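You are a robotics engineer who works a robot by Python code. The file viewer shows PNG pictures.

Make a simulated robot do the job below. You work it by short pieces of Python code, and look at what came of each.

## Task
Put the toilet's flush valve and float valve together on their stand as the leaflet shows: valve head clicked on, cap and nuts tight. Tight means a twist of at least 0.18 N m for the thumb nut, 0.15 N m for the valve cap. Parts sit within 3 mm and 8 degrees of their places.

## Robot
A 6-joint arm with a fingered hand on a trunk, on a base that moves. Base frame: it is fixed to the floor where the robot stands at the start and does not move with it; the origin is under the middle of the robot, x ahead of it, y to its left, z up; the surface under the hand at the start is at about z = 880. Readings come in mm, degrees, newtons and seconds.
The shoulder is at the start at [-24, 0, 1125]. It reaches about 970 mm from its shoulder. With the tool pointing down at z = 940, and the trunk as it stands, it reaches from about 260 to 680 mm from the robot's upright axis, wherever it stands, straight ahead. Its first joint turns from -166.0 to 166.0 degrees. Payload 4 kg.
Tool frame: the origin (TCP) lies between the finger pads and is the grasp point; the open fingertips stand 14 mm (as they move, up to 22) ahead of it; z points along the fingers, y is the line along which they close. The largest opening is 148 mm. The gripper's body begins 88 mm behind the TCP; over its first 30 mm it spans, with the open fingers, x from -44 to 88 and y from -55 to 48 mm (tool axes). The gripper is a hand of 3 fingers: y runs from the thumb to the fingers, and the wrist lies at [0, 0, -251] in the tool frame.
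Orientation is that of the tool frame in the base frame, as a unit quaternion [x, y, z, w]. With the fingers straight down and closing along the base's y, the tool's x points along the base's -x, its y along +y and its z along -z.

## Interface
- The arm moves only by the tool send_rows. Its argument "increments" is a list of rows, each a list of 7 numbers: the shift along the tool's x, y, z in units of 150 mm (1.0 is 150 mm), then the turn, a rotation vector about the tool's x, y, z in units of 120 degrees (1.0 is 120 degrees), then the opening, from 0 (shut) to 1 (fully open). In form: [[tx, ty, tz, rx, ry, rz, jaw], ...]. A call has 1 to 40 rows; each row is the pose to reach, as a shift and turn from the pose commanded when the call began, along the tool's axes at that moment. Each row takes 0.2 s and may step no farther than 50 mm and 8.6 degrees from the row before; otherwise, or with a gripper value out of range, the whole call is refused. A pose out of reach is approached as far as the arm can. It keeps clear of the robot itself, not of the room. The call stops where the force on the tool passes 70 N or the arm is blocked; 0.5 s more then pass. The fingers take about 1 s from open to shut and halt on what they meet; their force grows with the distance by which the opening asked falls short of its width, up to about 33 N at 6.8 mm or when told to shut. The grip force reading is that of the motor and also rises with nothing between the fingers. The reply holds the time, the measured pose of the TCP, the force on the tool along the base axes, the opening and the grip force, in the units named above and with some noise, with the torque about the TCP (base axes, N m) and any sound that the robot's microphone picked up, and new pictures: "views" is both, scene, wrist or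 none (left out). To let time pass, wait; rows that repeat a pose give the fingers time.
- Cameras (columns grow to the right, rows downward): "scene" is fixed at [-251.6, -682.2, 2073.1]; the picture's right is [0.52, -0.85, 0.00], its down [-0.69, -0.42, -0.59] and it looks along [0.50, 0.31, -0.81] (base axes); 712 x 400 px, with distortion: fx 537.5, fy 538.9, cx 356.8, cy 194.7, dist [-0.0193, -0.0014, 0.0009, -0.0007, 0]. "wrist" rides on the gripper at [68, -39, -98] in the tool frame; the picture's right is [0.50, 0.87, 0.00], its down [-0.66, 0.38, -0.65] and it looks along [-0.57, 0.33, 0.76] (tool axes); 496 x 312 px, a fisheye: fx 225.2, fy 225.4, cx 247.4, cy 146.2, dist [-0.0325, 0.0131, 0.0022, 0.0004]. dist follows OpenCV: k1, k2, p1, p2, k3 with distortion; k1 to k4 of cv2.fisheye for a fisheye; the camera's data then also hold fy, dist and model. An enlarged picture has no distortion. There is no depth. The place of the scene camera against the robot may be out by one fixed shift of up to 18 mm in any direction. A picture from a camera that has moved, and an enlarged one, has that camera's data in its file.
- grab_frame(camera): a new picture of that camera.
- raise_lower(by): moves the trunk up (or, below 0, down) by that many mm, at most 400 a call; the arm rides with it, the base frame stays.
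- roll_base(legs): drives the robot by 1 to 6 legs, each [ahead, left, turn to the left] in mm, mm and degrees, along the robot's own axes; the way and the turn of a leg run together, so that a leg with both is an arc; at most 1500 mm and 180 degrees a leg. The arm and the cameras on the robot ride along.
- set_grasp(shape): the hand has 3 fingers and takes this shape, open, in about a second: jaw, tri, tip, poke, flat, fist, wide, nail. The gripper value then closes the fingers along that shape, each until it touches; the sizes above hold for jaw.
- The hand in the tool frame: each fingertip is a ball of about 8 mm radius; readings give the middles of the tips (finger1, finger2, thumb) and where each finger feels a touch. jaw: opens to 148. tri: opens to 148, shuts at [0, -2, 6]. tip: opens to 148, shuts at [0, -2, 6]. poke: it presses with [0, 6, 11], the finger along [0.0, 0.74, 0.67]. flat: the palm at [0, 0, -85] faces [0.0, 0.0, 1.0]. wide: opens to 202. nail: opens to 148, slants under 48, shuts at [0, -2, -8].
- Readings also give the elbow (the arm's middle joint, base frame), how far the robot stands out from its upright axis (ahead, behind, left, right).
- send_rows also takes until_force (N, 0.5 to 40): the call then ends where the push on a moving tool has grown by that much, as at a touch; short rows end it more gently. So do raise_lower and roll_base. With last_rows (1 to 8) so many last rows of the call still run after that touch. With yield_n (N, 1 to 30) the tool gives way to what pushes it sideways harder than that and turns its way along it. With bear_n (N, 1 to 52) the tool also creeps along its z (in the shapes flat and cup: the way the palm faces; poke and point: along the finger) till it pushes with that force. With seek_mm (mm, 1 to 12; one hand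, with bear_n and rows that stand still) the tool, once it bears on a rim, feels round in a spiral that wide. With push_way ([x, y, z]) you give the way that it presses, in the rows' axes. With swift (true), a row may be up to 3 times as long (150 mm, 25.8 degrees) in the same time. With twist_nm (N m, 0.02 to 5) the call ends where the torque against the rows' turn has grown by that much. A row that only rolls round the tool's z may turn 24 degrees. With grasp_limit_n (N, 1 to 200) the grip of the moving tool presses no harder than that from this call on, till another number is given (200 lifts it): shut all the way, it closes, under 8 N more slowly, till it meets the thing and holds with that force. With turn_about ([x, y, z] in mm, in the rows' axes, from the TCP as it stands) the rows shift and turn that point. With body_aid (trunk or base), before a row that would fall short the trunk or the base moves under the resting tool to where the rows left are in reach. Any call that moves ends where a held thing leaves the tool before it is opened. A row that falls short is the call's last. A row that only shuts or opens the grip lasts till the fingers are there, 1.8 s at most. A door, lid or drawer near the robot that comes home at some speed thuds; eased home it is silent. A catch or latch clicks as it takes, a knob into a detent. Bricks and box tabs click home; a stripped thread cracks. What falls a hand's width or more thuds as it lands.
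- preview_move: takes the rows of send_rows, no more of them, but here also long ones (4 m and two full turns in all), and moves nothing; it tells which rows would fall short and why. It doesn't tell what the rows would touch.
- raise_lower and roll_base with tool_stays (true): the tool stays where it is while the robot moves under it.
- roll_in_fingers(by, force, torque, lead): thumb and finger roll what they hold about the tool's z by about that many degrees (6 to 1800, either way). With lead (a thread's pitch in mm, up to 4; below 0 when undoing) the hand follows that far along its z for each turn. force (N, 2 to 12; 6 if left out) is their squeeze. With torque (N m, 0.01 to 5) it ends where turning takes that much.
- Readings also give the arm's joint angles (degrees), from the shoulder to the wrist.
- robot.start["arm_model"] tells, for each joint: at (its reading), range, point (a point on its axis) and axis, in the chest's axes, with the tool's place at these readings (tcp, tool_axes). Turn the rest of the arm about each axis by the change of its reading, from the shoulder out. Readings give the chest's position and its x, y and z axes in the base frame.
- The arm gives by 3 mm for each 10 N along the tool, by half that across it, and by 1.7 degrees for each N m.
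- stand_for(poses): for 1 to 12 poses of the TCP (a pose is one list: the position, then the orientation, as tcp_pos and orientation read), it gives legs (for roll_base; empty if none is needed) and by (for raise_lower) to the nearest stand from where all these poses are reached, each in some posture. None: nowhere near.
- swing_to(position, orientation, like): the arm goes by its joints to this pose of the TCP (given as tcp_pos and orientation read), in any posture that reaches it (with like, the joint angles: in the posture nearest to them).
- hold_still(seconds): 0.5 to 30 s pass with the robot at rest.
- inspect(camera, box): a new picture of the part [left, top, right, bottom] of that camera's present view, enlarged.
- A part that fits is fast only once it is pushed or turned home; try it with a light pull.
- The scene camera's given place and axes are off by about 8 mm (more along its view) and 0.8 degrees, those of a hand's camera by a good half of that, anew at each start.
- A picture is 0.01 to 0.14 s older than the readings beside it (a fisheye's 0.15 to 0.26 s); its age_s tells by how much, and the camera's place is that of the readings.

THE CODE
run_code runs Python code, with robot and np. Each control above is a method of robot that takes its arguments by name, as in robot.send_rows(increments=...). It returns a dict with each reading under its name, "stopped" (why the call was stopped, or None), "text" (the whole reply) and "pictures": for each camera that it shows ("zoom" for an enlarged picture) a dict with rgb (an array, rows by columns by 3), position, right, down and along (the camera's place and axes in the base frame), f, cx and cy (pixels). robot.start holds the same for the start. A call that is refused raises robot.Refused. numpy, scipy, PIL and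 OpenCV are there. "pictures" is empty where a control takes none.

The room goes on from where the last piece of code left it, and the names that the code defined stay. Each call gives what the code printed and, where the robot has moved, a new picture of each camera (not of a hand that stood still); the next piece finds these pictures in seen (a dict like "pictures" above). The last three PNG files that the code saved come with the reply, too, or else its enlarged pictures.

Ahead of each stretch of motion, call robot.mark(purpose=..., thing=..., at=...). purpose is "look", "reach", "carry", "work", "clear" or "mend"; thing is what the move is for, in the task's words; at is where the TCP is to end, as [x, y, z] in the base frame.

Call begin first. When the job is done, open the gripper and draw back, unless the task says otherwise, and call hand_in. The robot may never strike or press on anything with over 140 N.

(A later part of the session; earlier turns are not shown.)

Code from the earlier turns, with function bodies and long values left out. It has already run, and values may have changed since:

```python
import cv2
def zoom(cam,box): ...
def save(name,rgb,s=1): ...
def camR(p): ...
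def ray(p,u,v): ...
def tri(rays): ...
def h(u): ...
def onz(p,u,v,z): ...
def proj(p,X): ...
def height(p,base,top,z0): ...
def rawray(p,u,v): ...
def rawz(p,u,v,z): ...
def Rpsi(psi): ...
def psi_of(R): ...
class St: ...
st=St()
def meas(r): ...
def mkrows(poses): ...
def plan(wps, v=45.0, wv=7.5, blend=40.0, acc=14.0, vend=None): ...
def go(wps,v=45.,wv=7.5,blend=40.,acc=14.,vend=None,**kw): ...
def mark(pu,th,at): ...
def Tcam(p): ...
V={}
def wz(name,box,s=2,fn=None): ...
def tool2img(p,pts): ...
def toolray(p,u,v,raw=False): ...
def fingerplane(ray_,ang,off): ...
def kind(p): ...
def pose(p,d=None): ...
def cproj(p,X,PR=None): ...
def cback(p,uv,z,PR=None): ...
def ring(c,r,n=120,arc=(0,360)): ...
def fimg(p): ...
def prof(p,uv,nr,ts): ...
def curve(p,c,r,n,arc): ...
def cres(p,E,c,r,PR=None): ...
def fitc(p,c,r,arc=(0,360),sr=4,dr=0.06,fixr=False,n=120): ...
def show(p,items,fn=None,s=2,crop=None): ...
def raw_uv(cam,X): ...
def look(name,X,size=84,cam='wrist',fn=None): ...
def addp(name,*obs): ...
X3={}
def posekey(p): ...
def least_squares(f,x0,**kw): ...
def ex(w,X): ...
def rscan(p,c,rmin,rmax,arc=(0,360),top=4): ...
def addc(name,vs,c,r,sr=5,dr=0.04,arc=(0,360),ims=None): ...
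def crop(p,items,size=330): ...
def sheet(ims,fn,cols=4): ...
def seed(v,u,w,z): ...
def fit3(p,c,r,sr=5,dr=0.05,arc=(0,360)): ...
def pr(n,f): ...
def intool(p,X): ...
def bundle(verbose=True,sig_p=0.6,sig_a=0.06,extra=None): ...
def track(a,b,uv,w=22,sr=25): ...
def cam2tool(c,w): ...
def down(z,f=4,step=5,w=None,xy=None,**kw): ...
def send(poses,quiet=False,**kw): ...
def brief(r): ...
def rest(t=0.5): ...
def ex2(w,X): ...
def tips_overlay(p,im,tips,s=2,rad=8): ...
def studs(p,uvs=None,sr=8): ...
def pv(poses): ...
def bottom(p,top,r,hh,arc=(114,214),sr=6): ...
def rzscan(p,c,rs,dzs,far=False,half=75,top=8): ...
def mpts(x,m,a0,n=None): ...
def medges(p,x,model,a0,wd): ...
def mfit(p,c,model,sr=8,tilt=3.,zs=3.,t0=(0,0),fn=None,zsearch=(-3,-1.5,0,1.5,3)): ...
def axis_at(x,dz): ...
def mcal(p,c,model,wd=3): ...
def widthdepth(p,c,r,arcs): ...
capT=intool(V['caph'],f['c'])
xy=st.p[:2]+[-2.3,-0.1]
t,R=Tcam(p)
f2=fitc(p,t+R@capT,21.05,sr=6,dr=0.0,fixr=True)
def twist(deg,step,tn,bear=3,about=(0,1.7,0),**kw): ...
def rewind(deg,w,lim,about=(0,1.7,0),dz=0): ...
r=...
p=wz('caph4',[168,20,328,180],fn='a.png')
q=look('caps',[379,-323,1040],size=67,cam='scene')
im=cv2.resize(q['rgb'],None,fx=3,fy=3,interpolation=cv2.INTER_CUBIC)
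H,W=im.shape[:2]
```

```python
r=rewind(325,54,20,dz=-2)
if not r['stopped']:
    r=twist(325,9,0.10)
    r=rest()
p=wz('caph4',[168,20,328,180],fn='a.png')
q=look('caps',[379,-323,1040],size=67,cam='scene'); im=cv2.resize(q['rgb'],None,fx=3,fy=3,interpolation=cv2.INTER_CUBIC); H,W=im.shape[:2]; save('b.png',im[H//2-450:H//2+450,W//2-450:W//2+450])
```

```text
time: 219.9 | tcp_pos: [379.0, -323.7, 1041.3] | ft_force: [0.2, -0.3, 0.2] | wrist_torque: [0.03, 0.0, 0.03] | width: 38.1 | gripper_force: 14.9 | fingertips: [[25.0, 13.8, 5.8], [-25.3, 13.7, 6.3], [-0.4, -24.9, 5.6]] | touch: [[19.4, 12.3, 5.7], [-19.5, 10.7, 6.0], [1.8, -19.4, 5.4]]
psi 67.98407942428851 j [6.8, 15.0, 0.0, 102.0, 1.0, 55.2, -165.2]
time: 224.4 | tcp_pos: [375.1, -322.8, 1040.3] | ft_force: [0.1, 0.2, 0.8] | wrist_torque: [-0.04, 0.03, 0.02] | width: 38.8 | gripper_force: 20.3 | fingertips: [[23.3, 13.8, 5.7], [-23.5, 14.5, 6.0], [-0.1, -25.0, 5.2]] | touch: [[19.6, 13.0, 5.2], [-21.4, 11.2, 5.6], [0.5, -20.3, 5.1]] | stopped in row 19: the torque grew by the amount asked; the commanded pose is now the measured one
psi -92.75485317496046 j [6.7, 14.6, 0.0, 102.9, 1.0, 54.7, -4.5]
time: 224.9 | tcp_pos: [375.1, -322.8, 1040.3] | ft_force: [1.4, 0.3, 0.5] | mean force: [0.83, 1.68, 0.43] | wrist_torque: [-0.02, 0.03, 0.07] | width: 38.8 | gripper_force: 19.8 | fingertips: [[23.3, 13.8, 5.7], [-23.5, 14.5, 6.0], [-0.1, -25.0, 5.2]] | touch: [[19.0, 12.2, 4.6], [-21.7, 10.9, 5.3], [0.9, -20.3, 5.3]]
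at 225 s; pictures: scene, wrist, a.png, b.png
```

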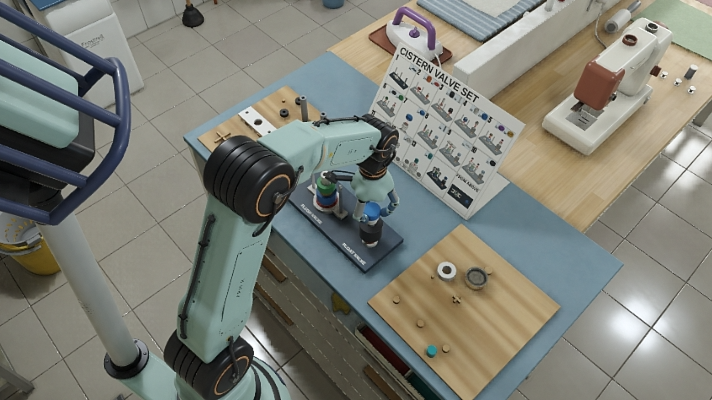

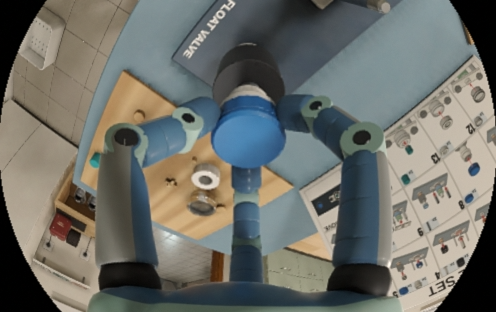

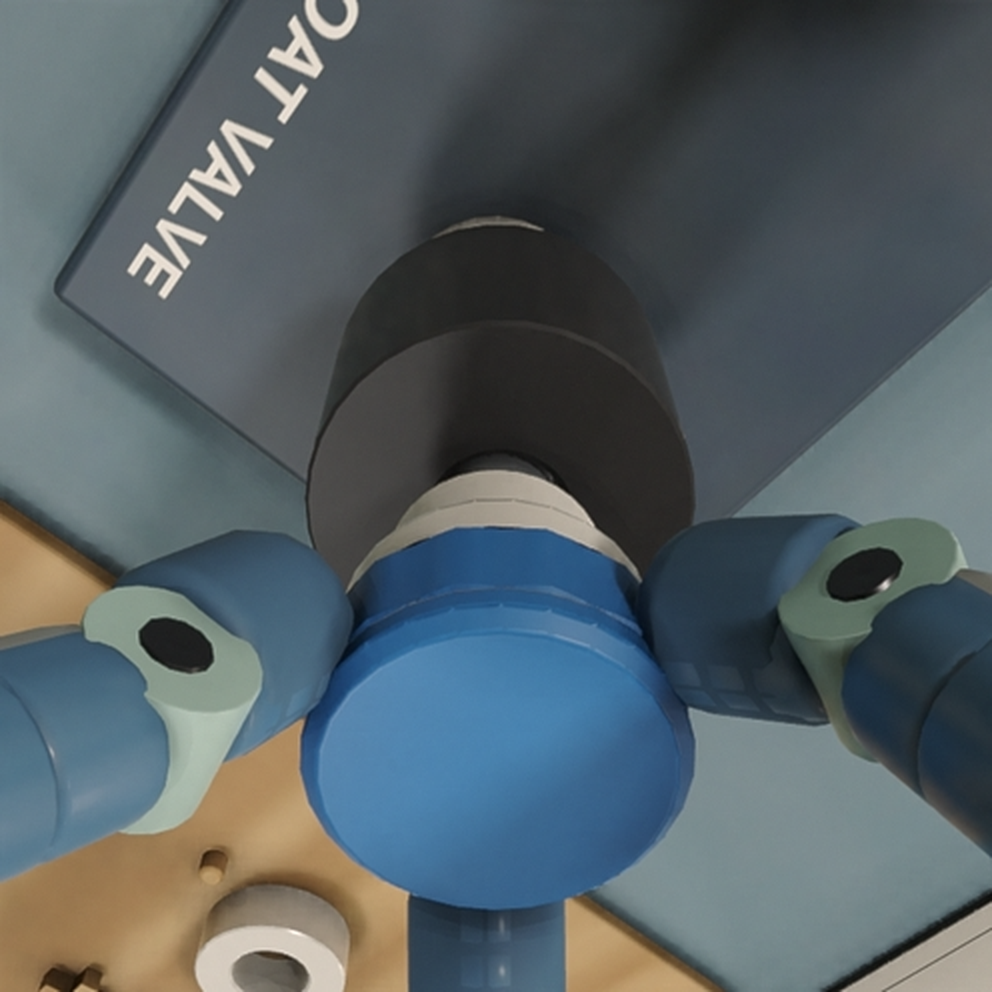

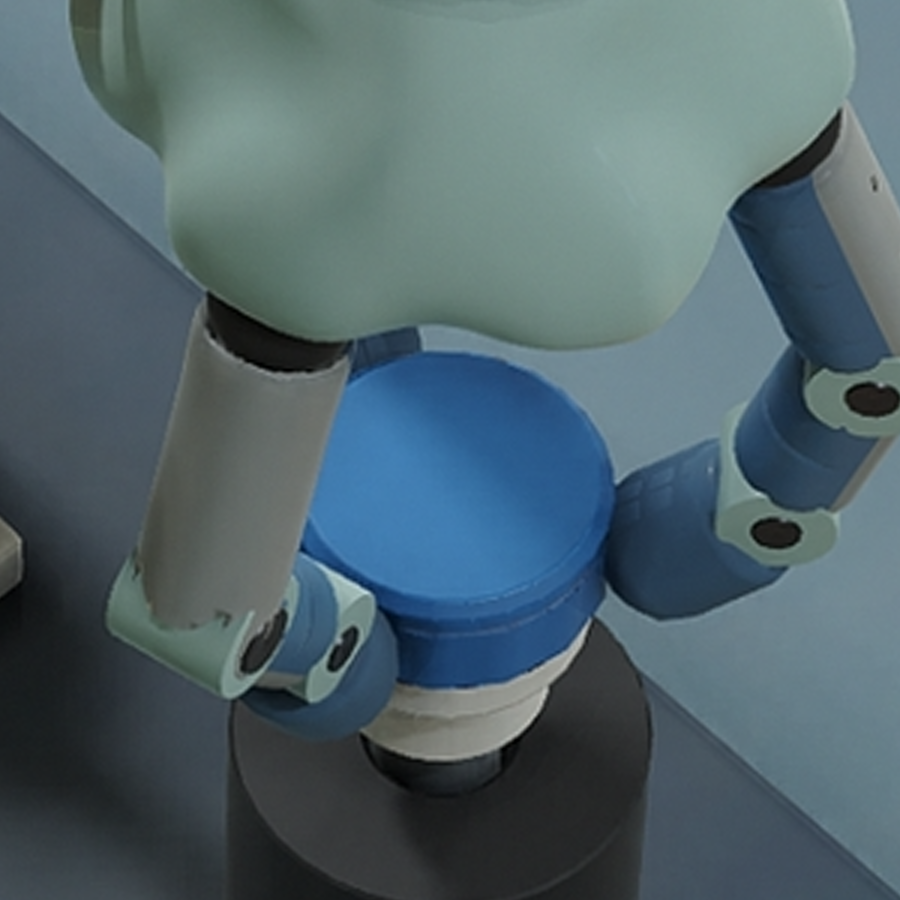

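```python
r=twist(70,2.5,0.2,bear=None)
print(r['text'])
```

```text
time: 230.3 | tcp_pos: [376.1, -321.5, 1039.6] | ft_force: [0.0, 0.3, 0.2] | wrist_torque: [-0.03, 0.01, 0.22] | width: 38.5 | gripper_force: 19.8 | fingertips: [[24.6, 13.3, 5.3], [-24.2, 15.0, 5.9], [-0.1, -25.0, 5.2]] | touch: [[18.3, 11.7, 6.4], [-20.5, 11.5, 5.2], [1.2, -19.6, 5.1]] | stopped in row 15: the torque grew by the amount asked; the commanded pose is now the measured one
psi -128.1516289676838 j [6.6, 14.7, 0.0, 102.9, 1.0, 54.8, 31.0]
time: 230.3
tcp_pos: [376.1, -321.5, 1039.6]
orientation: [0.899, 0.437, 0.001, 0.0]
ft_force: [0.0, 0.3, 0.2]
wrist_torque: [-0.03, 0.01, 0.22]
width: 38.5
gripper_force: 19.8
shape: tip
fingertips: [[24.6, 13.3, 5.3], [-24.2, 15.0, 5.9], [-0.1, -25.0, 5.2]]
touch: [[18.3, 11.7, 6.4], [-20.5, 11.5, 5.2], [1.2, -19.6, 5.1]]
joint angles: [6.6, 14.7, 0.0, 102.9, 1.0, 54.8, 31.0]
elbow: [71.9, -283.2, 1458.9]
joints allow a turn about the tool's z of: [140.0, -200.0]
trunk travel left (down, up): [-275.0, 42.0]
robot x, y, heading: [-80.1, -270.5, -0.0]
stands out: [521.0, 278.0, 355.0, 260.0]
chest position: [-133.6, -269.5, 1130.1]
chest axes: [[0.9912, 0.0, -0.1322], [0.0, 1.0, 0.0], [0.1322, 0.0, 0.9912]]
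stopped in row 15: the torque grew by the amount asked; the commanded pose is now the measured one
at 230 s; pictures: scene, wrist
```

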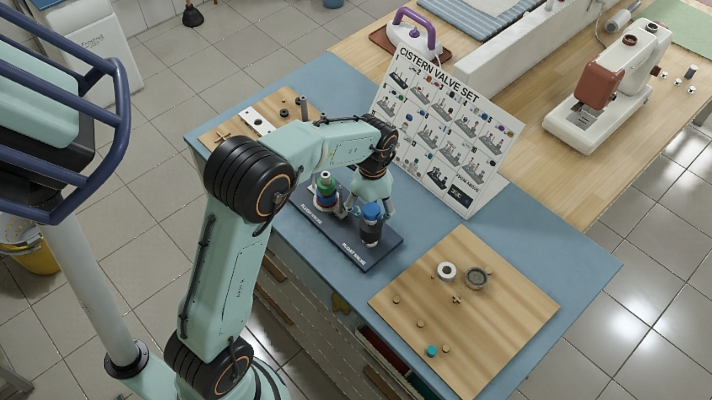

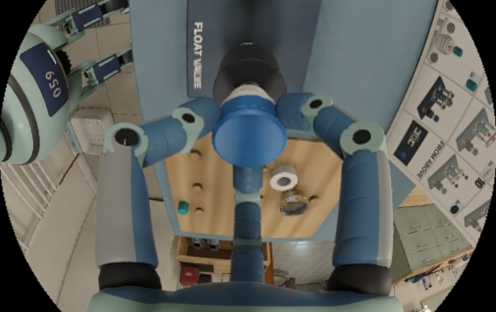

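```python
z=zoom('scene',[0,130,356,330]); save('a.png',z['rgb'],2); V['floor']=z
print(cback(z,[[80,290],[100,270],[110,240]],0), cback(z,[[100,215],[60,165]],300))
s0=robot.start['pictures']['scene']; save('b.png',s0['rgb'],2)
print(robot.stand_for(poses=[[697,125,903,0.394,0.919,0,0],[406,-217,1140,0.394,0.919,0,0],[650,71,970,0.394,0.919,0,0]])['text'])
```

```text
[[ -47.13 1054.17    0.  ]
 [   8.54 1057.82    0.  ]
 [  71.08 1101.07    0.  ]] [[  50.69  906.68  300.  ]
 [  86.72 1070.34  300.  ]]
legs: [[150.0, 450.0, 0.0]]
by: 0.0
at 230 s; pictures: scene, wrist, a.png, b.png
```

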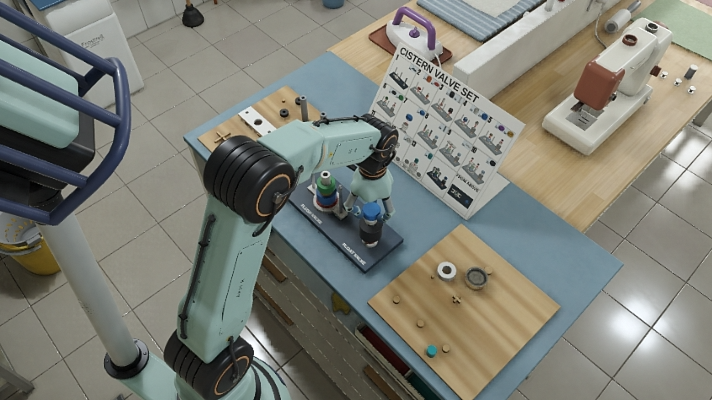

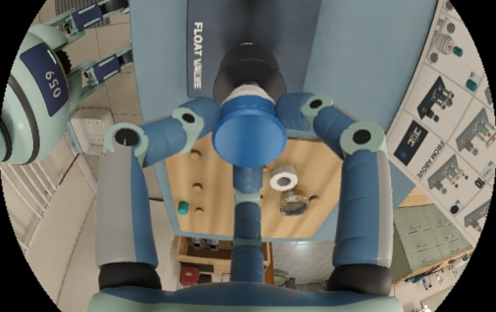

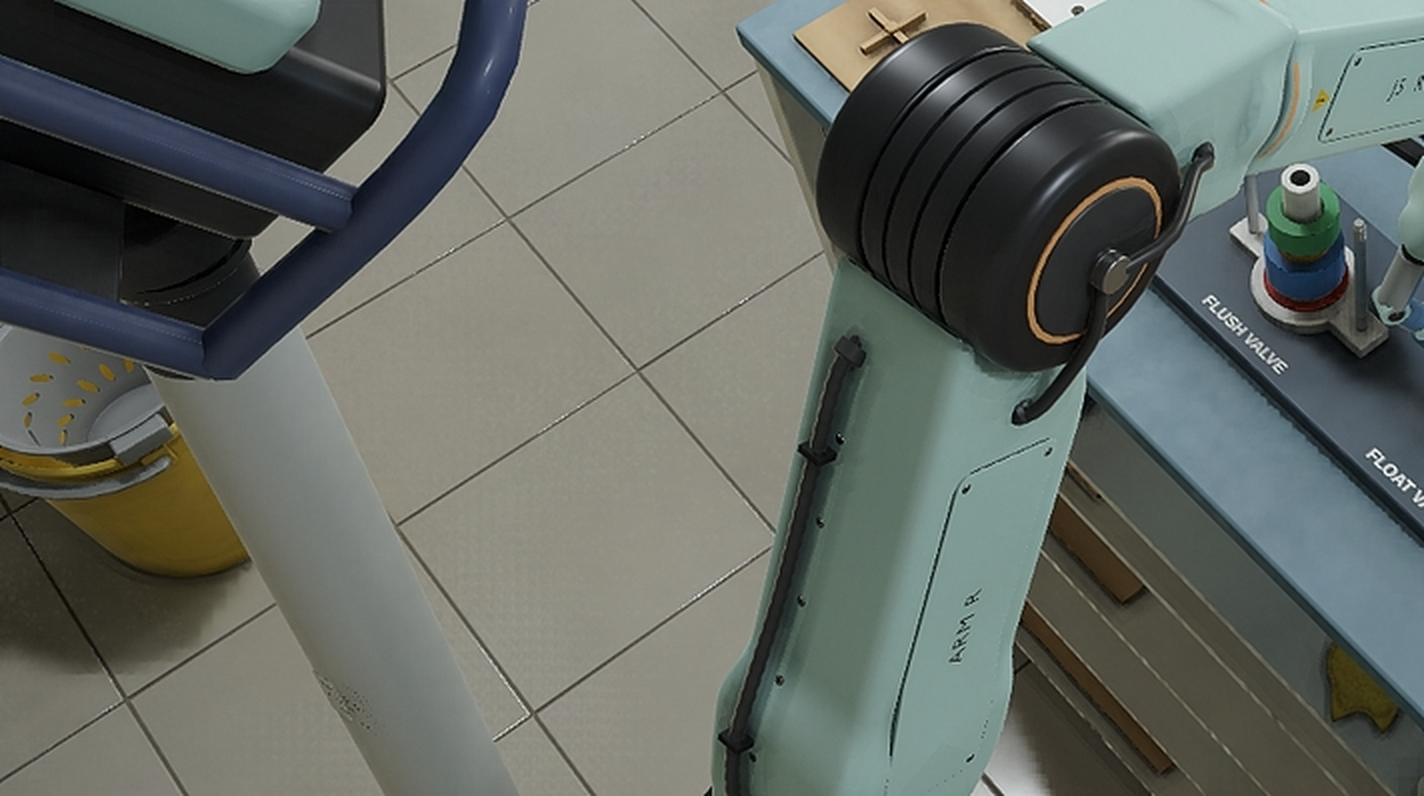

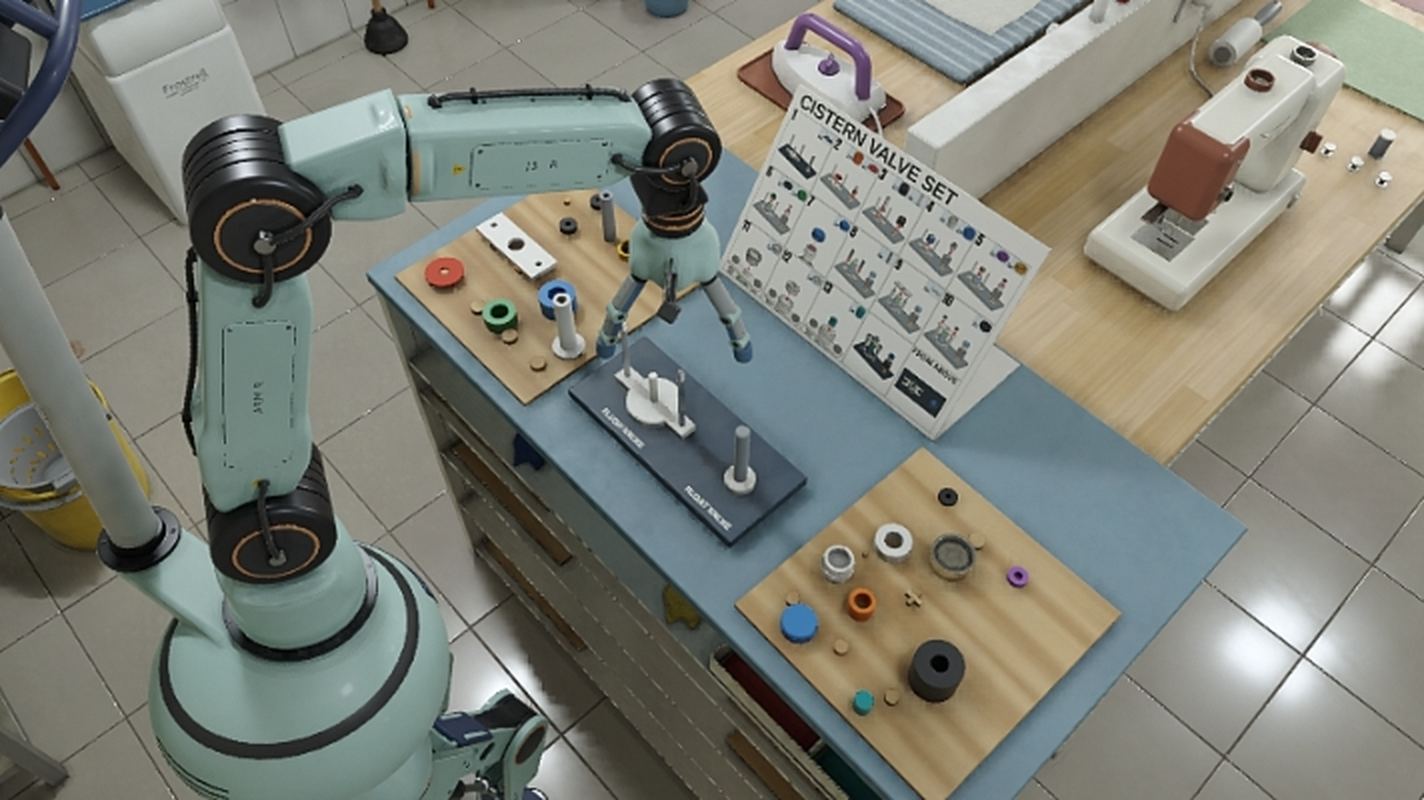

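```python
mark('clear','valve cap',[st.p[0],st.p[1],1092])
send([(st.p,st.R,55)],quiet=True)
r=go([([st.p[0],st.p[1],1092],-130,55)],v=30,acc=14)
S2=X3['sp2']; S1=X3['sp1']
mark('reach','spacer',[S2[0],S2[1],972])
r=robot.roll_base(legs=[[116,404,0]]); st.last=r; st.log.append(r); print(r['text'])
st.p,Rm=meas(r); st.R=Rpsi(psi_of(Rm)); print(psi_of(Rm), Rm[:,2])
```

```text
time: 232.4 | tcp_pos: [377.5, -321.6, 1092.9] | ft_force: [0.6, -1.1, -0.1] | wrist_torque: [0.0, 0.01, -0.01] | width: 54.6 | gripper_force: 0.1 | fingertips: [[31.3, 17.5, 5.2], [-31.8, 17.9, 6.2], [-0.8, -36.0, 6.5]]
time: 236.6
tcp_pos: [494.0, 88.6, 1092.4]
orientation: [0.907, 0.422, 0.002, 0.001]
ft_force: [0.7, 0.8, 0.0]
wrist_torque: [0.01, 0.03, 0.02]
width: 54.6
gripper_force: 0.1
shape: tip
fingertips: [[31.3, 17.5, 5.2], [-31.8, 17.9, 6.2], [-0.8, -36.0, 6.5]]
joint angles: [6.7, 11.3, 0.0, 98.2, 0.9, 62.6, 33.2]
elbow: [172.0, 128.2, 1467.2]
trunk travel left (down, up): [-275.0, 42.0]
robot x, y, heading: [39.4, 138.1, 0.3]
stands out: [527.0, 278.0, 354.0, 260.0]
chest position: [-15.5, 140.2, 1130.0]
chest axes: [[0.9912, 0.003, -0.1322], [-0.003, 1.0, 0.0004], [0.1322, 0.0, 0.9912]]
-130.09769674849304 [ 0. -0. -1.]
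at 237 s; pictures: scene, wrist
```

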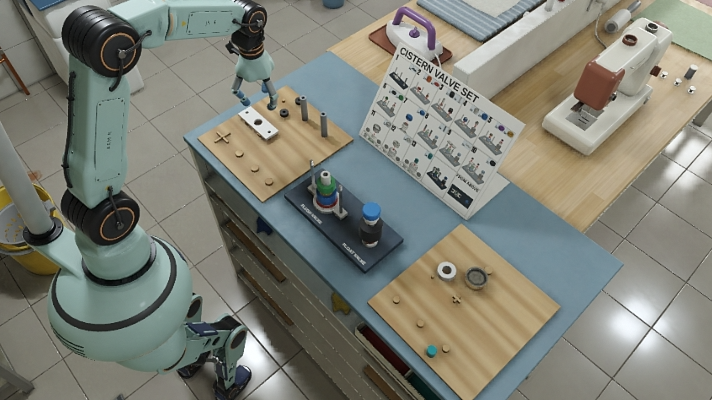

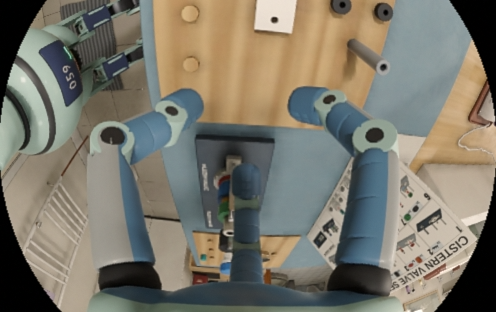

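```python
z=zoom('scene',[225,90,340,155]); V['trayL']=z; save('b.png',z['rgb'],2)
r=go([([S2[0],S2[1],1030],-135,38),([S2[0],S2[1],1001],-135,38)],blend=25)
r=rest()
p=look('sp2a',S2,size=84); t,R=Tcam(p); print(t)
f=fitc(p,S2,4.6,sr=14,dr=0.1); pr('hole',f); g=fitc(p,f['c'],9.5,sr=3,dr=0.1); pr('out',g); print(intool(p,f['c']),intool(p,g['c'])); print(rscan(p,f['c'],3,11))
show(p,[f,g],'a.png')
```

```text
time: 238.5 | tcp_pos: [627.9, -14.8, 1001.8] | ft_force: [-0.5, 0.3, 0.4] | wrist_torque: [-0.01, -0.01, -0.01] | width: 37.0 | gripper_force: 0.1 | fingertips: [[23.6, 14.5, 6.5], [-22.8, 14.2, 5.2], [0.6, -26.5, 6.2]]
time: 239.0 | tcp_pos: [627.8, -14.7, 1002.0] | ft_force: [0.6, 0.1, 0.3] | mean force: [-0.37, 0.01, 0.15] | wrist_torque: [-0.02, 0.0, 0.0] | width: 37.0 | gripper_force: 0.0 | fingertips: [[23.6, 14.5, 6.5], [-22.8, 14.2, 5.2], [0.6, -26.5, 6.2]]
[ 628.94  -15.45 1001.82]
hole [628.36 -15.14 975.56] r 4.57 n 120 rms 0.23
out [628.2  -15.34 975.56] r 9.90 n 61 rms 0.37
[-0.31 -0.72 26.25] [-0.56 -0.69 26.25]
[(4.55, 22.2), (5.15, 6.4), (9.05, 2.9), (10.1, 7.9)]
at 239 s; pictures: scene, wrist, b.png, a.png
```

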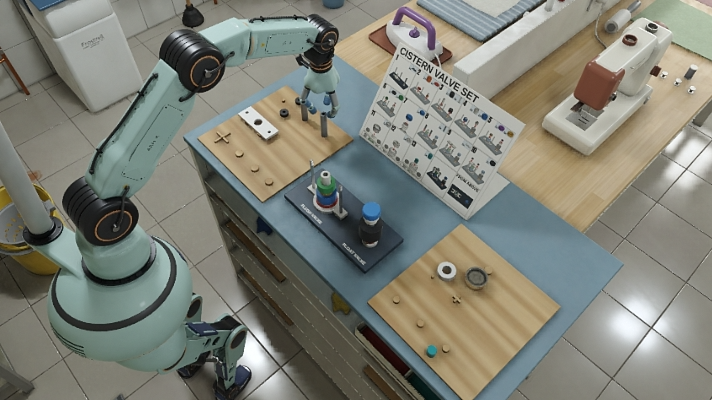

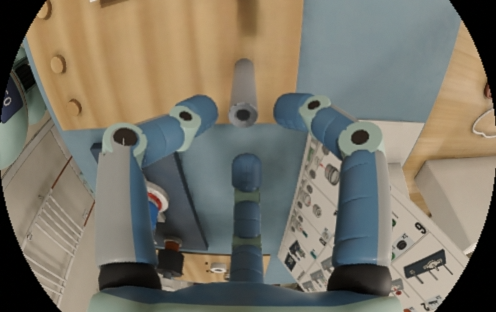

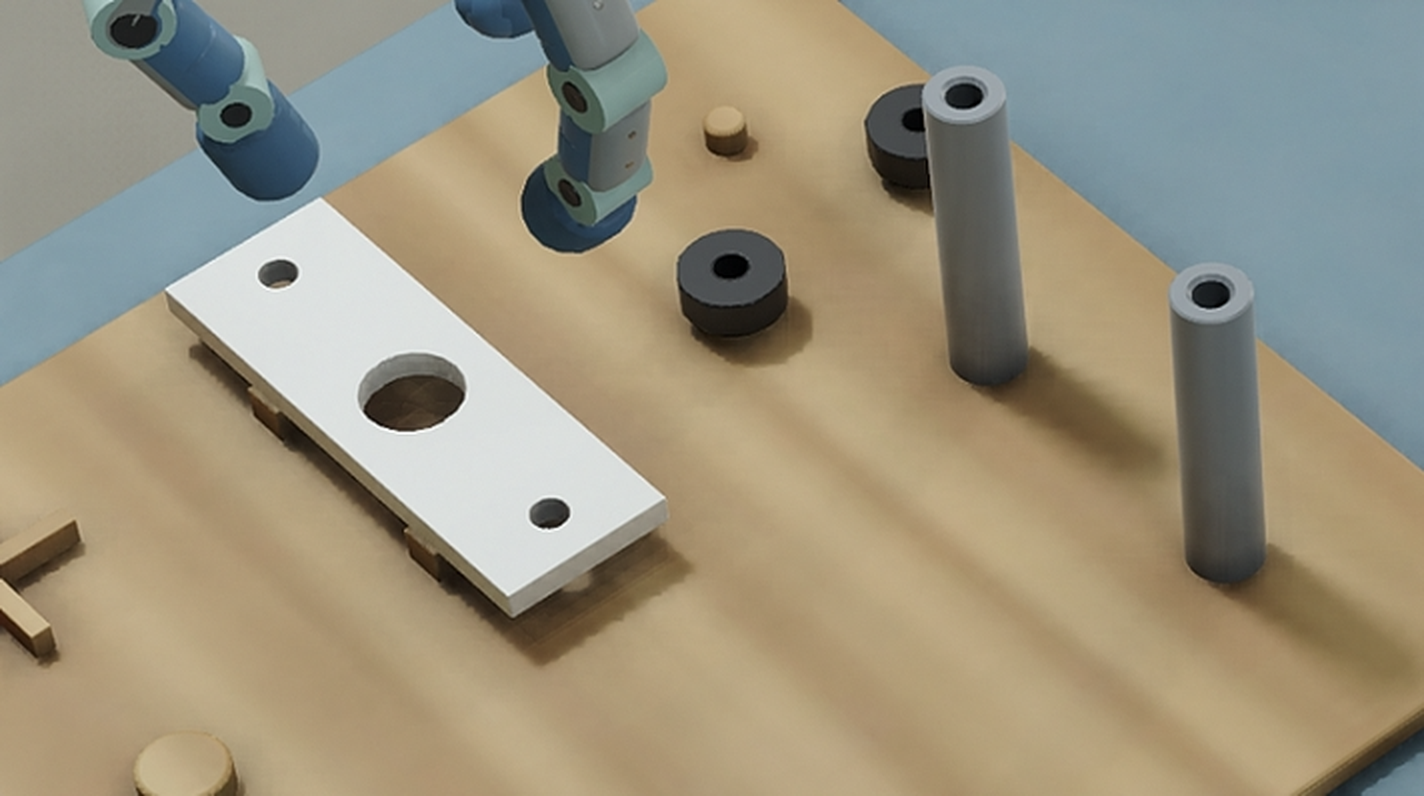

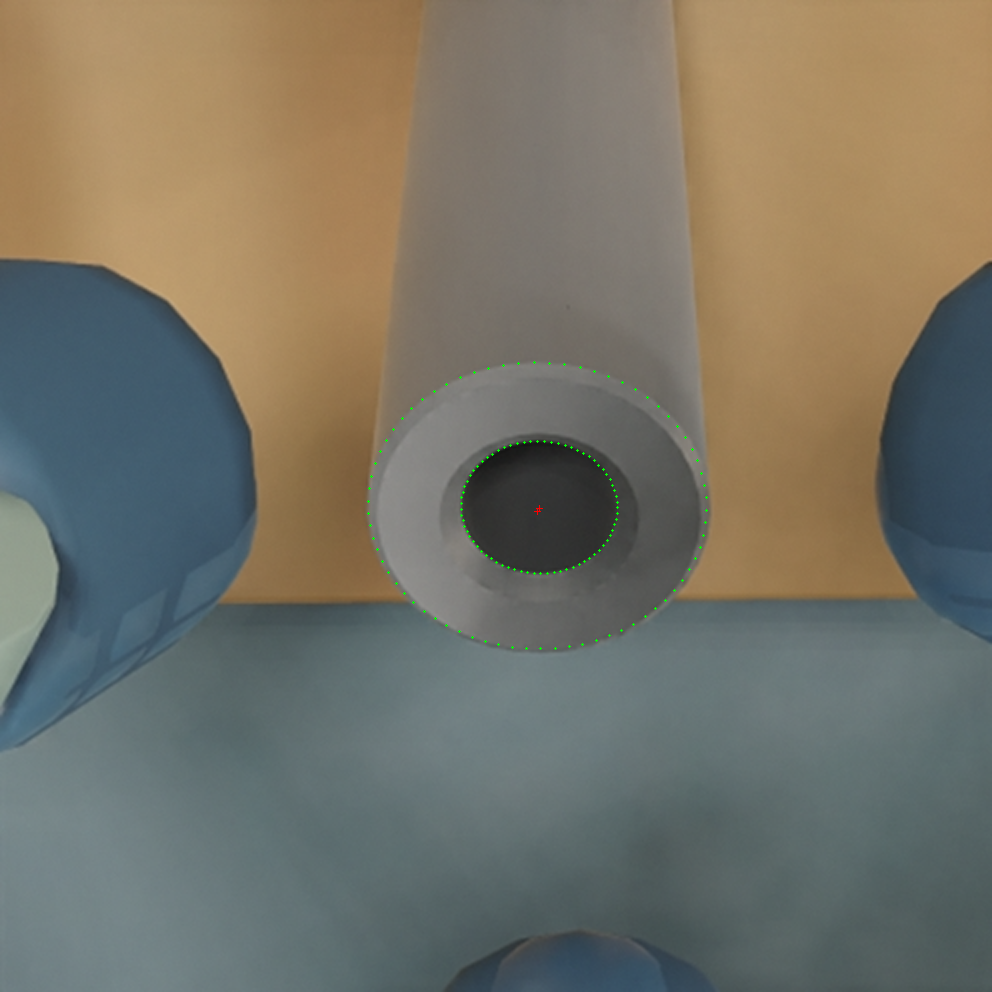

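```python
d=st.R@np.array([-1.5,-1.2,0]); xy=st.p[:2]+d[:2]
r=go([([*xy,970],-135,31)],v=14,acc=8)
r=send([(st.p,st.R,0)],grasp_limit_n=12)
r=rest()
p=wz('sp2h',[168,10,328,170]); t,R=Tcam(p); print(t)
f=fitc(p,[*t[:2],975.6],4.57,sr=14,dr=0.05); pr('hole',f); print(intool(p,f['c']))
g=fitc(p,[*f['c'][:2],885.5],10,sr=5,dr=0,fixr=True,arc=(10,140)); pr('foot',g); print(intool(p,g['c']))
show(p,[f,g],'a.png')
```

```text
time: 240.2 | tcp_pos: [626.7, -15.0, 972.7] | ft_force: [0.3, 0.6, 0.3] | wrist_torque: [0.02, -0.03, 0.0] | width: 29.8 | gripper_force: 0.1 | fingertips: [[19.2, 10.9, 6.7], [-19.8, 11.8, 6.1], [0.4, -24.4, 5.6]]
time: 241.3 | tcp_pos: [626.8, -15.0, 972.7] | ft_force: [0.0, -0.3, -0.4] | mean force: [0.28, 0.18, 0.08] | wrist_torque: [-0.04, -0.01, -0.02] | width: 14.3 | gripper_force: 12.2 | fingertips: [[13.2, 7.5, 5.8], [-12.9, 7.7, 6.3], [0.2, -15.5, 6.5]] | touch: [[9.1, 3.5, 6.1], [-8.1, 5.2, 6.5], [0.6, -9.8, 6.3]]
time: 241.8 | tcp_pos: [626.8, -15.0, 972.7] | ft_force: [0.0, 0.0, 0.2] | mean force: [0.08, -0.13, -0.18] | wrist_torque: [0.01, -0.02, 0.01] | width: 14.3 | gripper_force: 11.7 | fingertips: [[13.3, 7.1, 6.1], [-12.9, 7.7, 6.3], [0.2, -15.5, 6.5]] | touch: [[8.5, 3.8, 5.6], [-8.6, 4.9, 6.2], [1.4, -9.2, 5.3]]
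[627.94 -16.36 970.94]
hole [629.06 -15.92 975.6 ] r 4.57 n 120 rms 0.26
[ 1.12  0.49 -4.65]
foot [628.9  -17.34 885.5 ] r 10.00 n 120 rms 0.23
[-0.32  1.21 85.44]
at 242 s; pictures: scene, wrist, a.png
```

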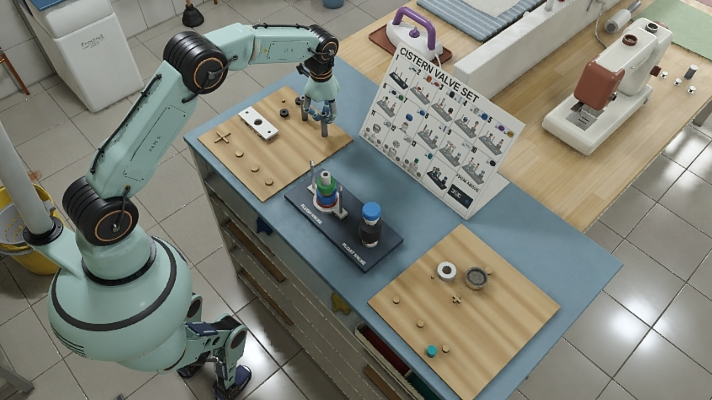

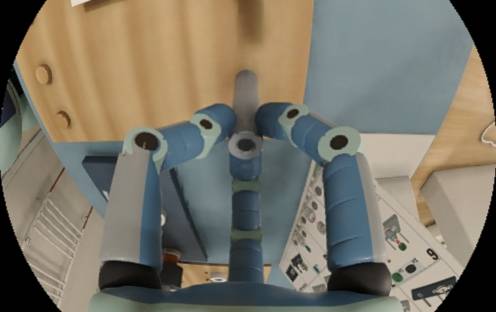

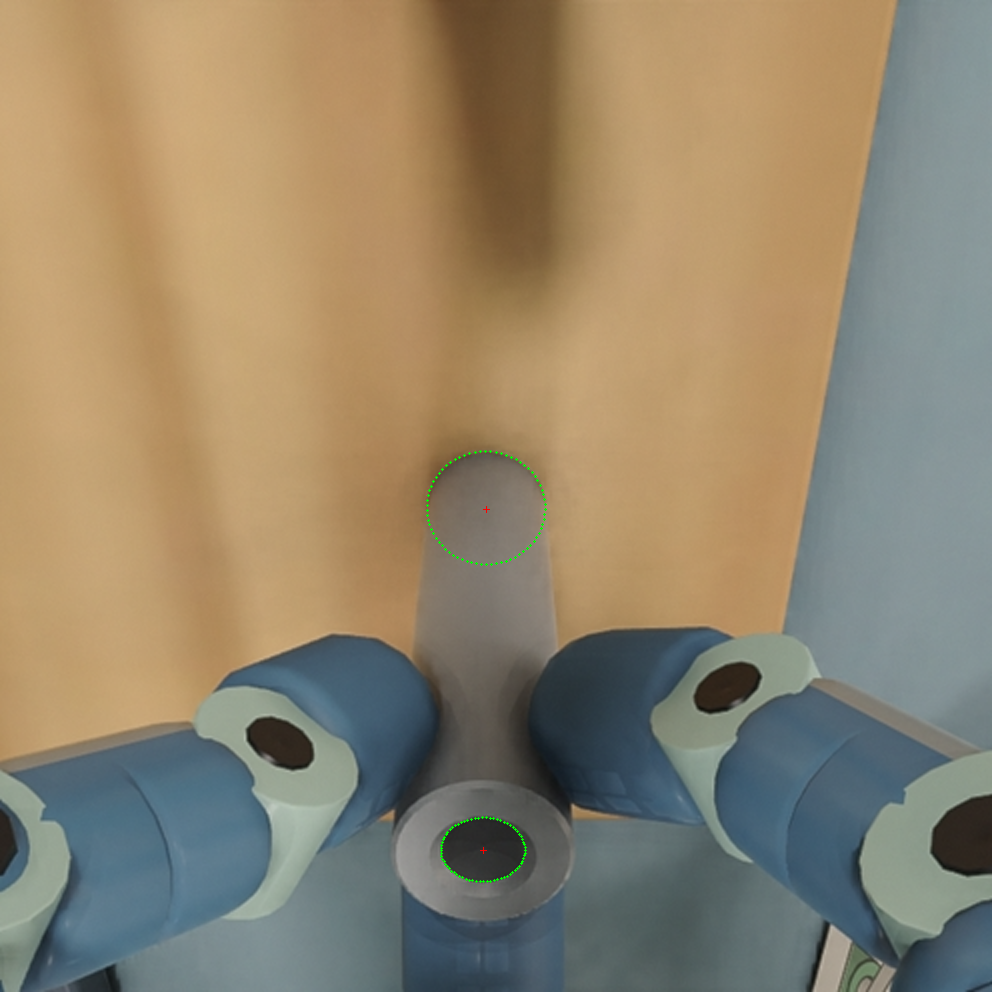

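```python
topT=intool(p,f['c']); footT=intool(p,g['c'])
SR=X3['studR']; SL=X3['studL']
e=Rpsi(-135)@np.array([0.3,0.8,0]); tg=SR[:2]-e[:2]+[-1,0.5]
mark('carry','spacer',[*tg,996])
r=go([([st.p[0],st.p[1],1025],-135,0),([490,-140,1142],-135,0),([*tg,1140],-135,0)],blend=[30,60])
r=rest()
p=wz('sp2b',[198,40,298,170],fn='b.png'); t,R=Tcam(p); print(t)
f=fitc(p,t+R@topT,4.57,sr=8,dr=0.03); pr('hole',f); print(intool(p,f['c']))
a0=210+psi_of(R)
g=fitc(p,t+R@footT,10,sr=6,dr=0,fixr=True,arc=(a0-65,a0+65)); pr('foot',g); print(intool(p,g['c']))
show(p,[f,g,(SR,2.9),(SR-[0,0,1],4),(SR-[0,0,60],4),(SR-[0,0,114],4)],'a.png')
q=look('sps',[*SR[:2],1040],size=67,cam='scene'); im=show(q,[(g['c'],10),(SR,2.9)],s=3); H,W=im.shape[:2]; save('c.png',im[H//2-450:H//2+450,W//2-450:W//2+450])
```

```text
time: 244.3 | tcp_pos: [405.4, -216.0, 1139.3] | ft_force: [-0.1, 0.2, 1.0] | wrist_torque: [0.0, 0.01, 0.01] | width: 14.4 | gripper_force: 12.4 | fingertips: [[14.4, 6.5, 5.9], [-11.9, 7.8, 4.9], [0.2, -15.5, 6.5]] | touch: [[9.2, 4.3, 5.6], [-7.4, 5.2, 6.1], [0.7, -9.5, 5.8]]
time: 244.8 | tcp_pos: [405.8, -215.7, 1139.3] | ft_force: [-0.4, 0.1, -0.4] | mean force: [-0.25, 0.45, -0.31] | wrist_torque: [0.01, 0.01, 0.0] | width: 14.4 | gripper_force: 11.9 | fingertips: [[13.1, 7.1, 6.6], [-12.1, 6.6, 4.7], [0.2, -15.5, 6.5]] | touch: [[8.6, 4.3, 6.3], [-8.0, 5.2, 6.0], [1.6, -8.0, 5.5]]
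[ 404.51 -215.74 1140.55]
hole [ 406.21 -214.88 1145.21] r 4.60 n 120 rms 0.26
[ 1.82  0.61 -4.65]
foot [ 405.34 -218.1  1055.11] r 10.00 n 120 rms 0.17
[-1.36  2.1  85.44]
at 245 s; pictures: scene, wrist, b.png, a.png, c.png
```

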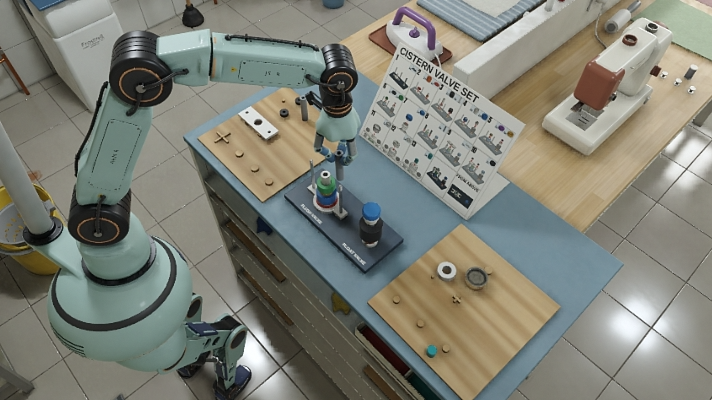

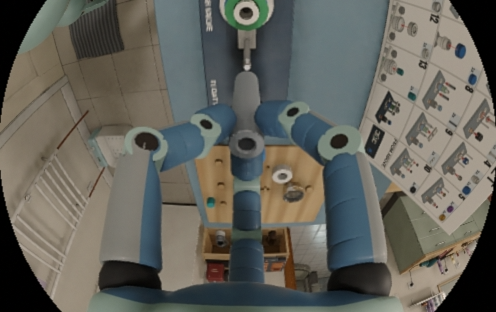

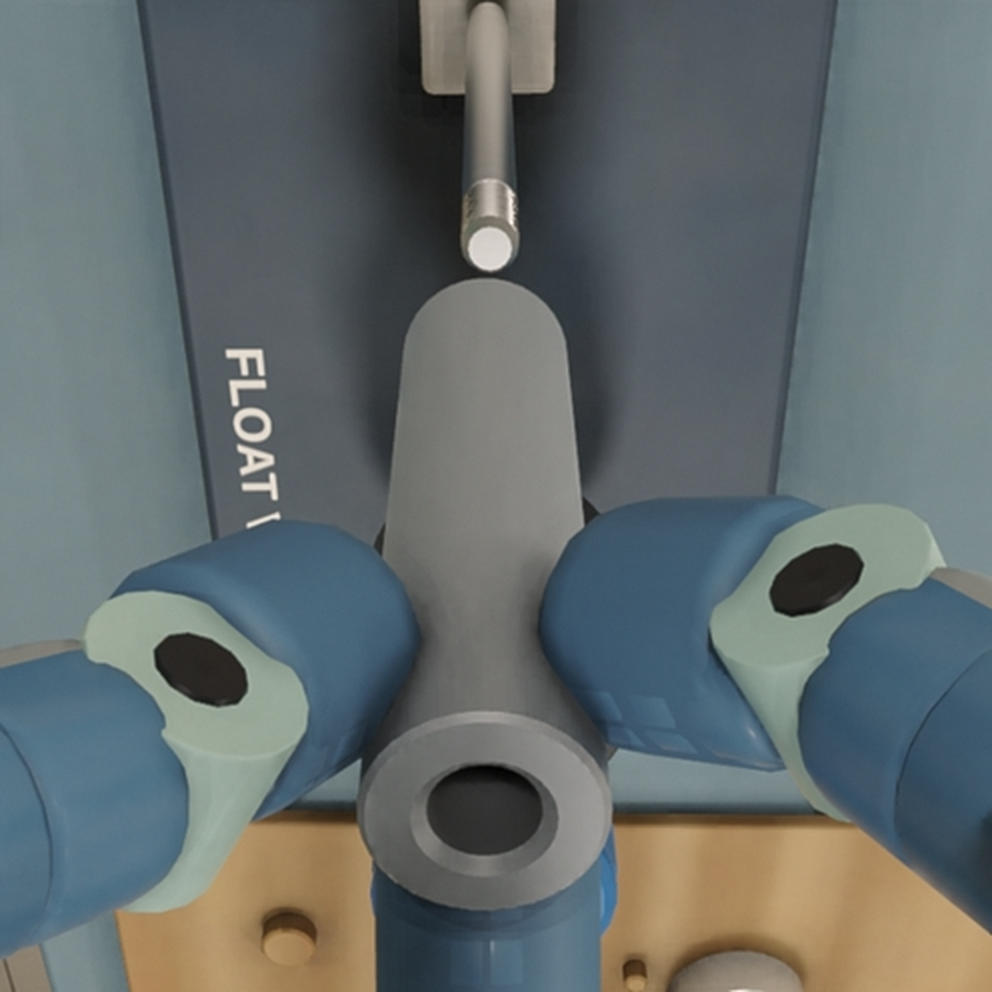

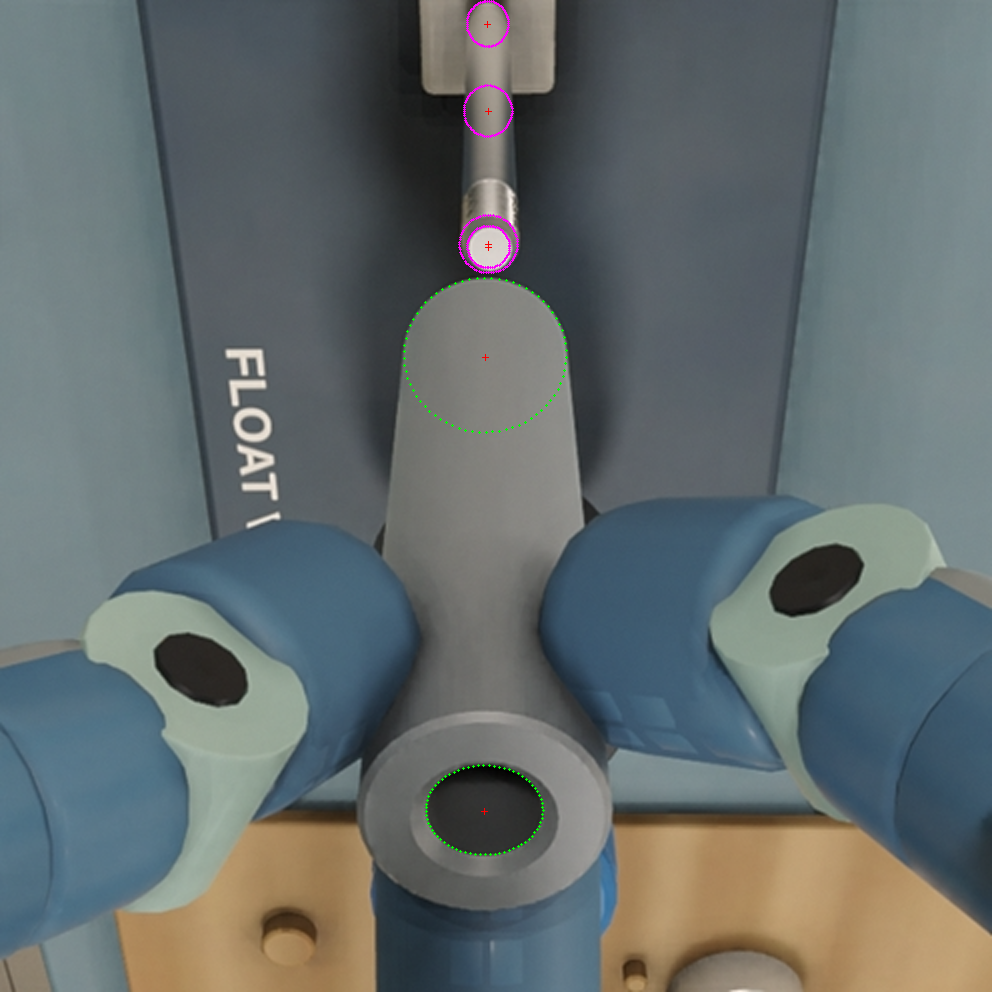

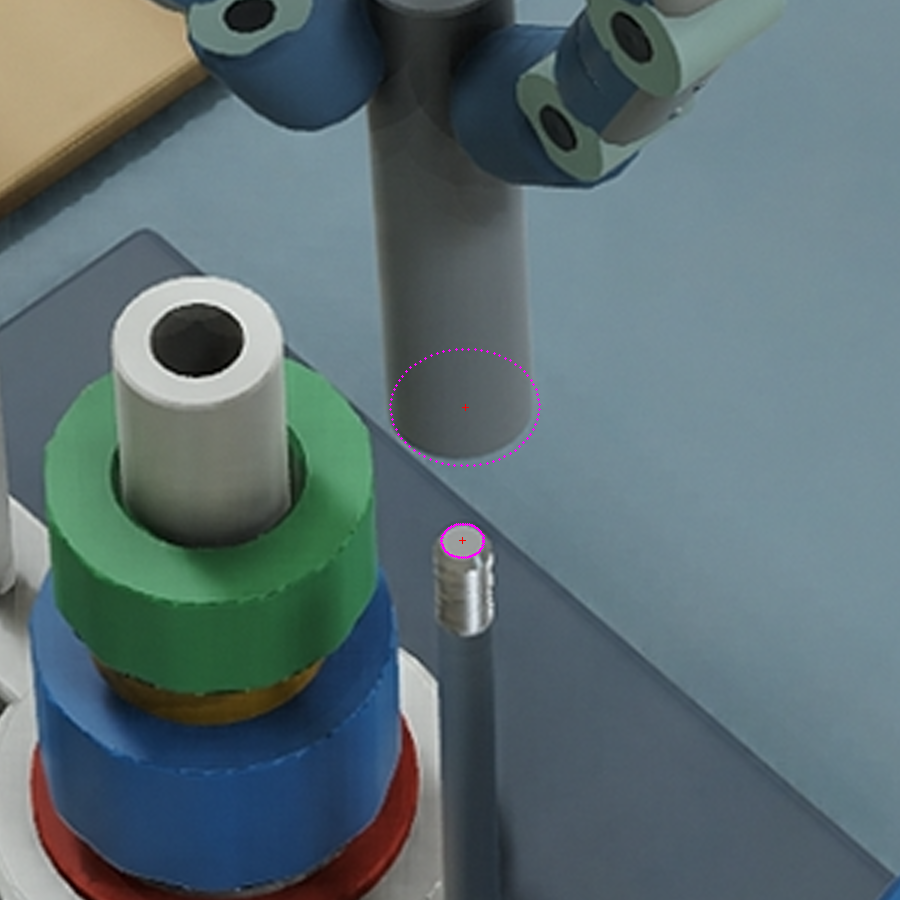

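```python
c0=st.p[:2].copy()
r=go([([*(c0+[0.9,0.7]),1118],-135,0)],v=12,acc=8,quiet=True)
R_=Rpsi(-135); P=[]
for z_ in np.arange(1113,987,-5.):
    k=np.clip((1100-z_)/70,0,1); P.append((np.r_[c0+(1-k)*np.array([0.9,0.7])+k*np.array([0.1,-1.3]),z_],R_,0))
r=send(P,until_force=4)
print(st.p)
q=look('sps',[*SR[:2],970],size=67,cam='scene',fn='c.png')
```

```text
time: 251.7 | tcp_pos: [405.8, -216.3, 993.9] | ft_force: [-0.1, 0.2, 1.7] | wrist_torque: [-0.02, -0.06, -0.02] | width: 14.7 | gripper_force: 11.9 | fingertips: [[13.1, 7.1, 6.6], [-12.7, 6.8, 6.3], [-0.3, -14.1, 5.6]] | touch: [[8.7, 5.0, 6.0], [-7.6, 6.2, 5.8], [1.1, -8.8, 5.0]] | stopped in row 26: the force on the tool changed by as much as was asked; the commanded pose now lies on the row's line, as far along as the tool got
[ 404.57 -217.01  993.9 ]
at 252 s; pictures: scene, wrist, c.png
```

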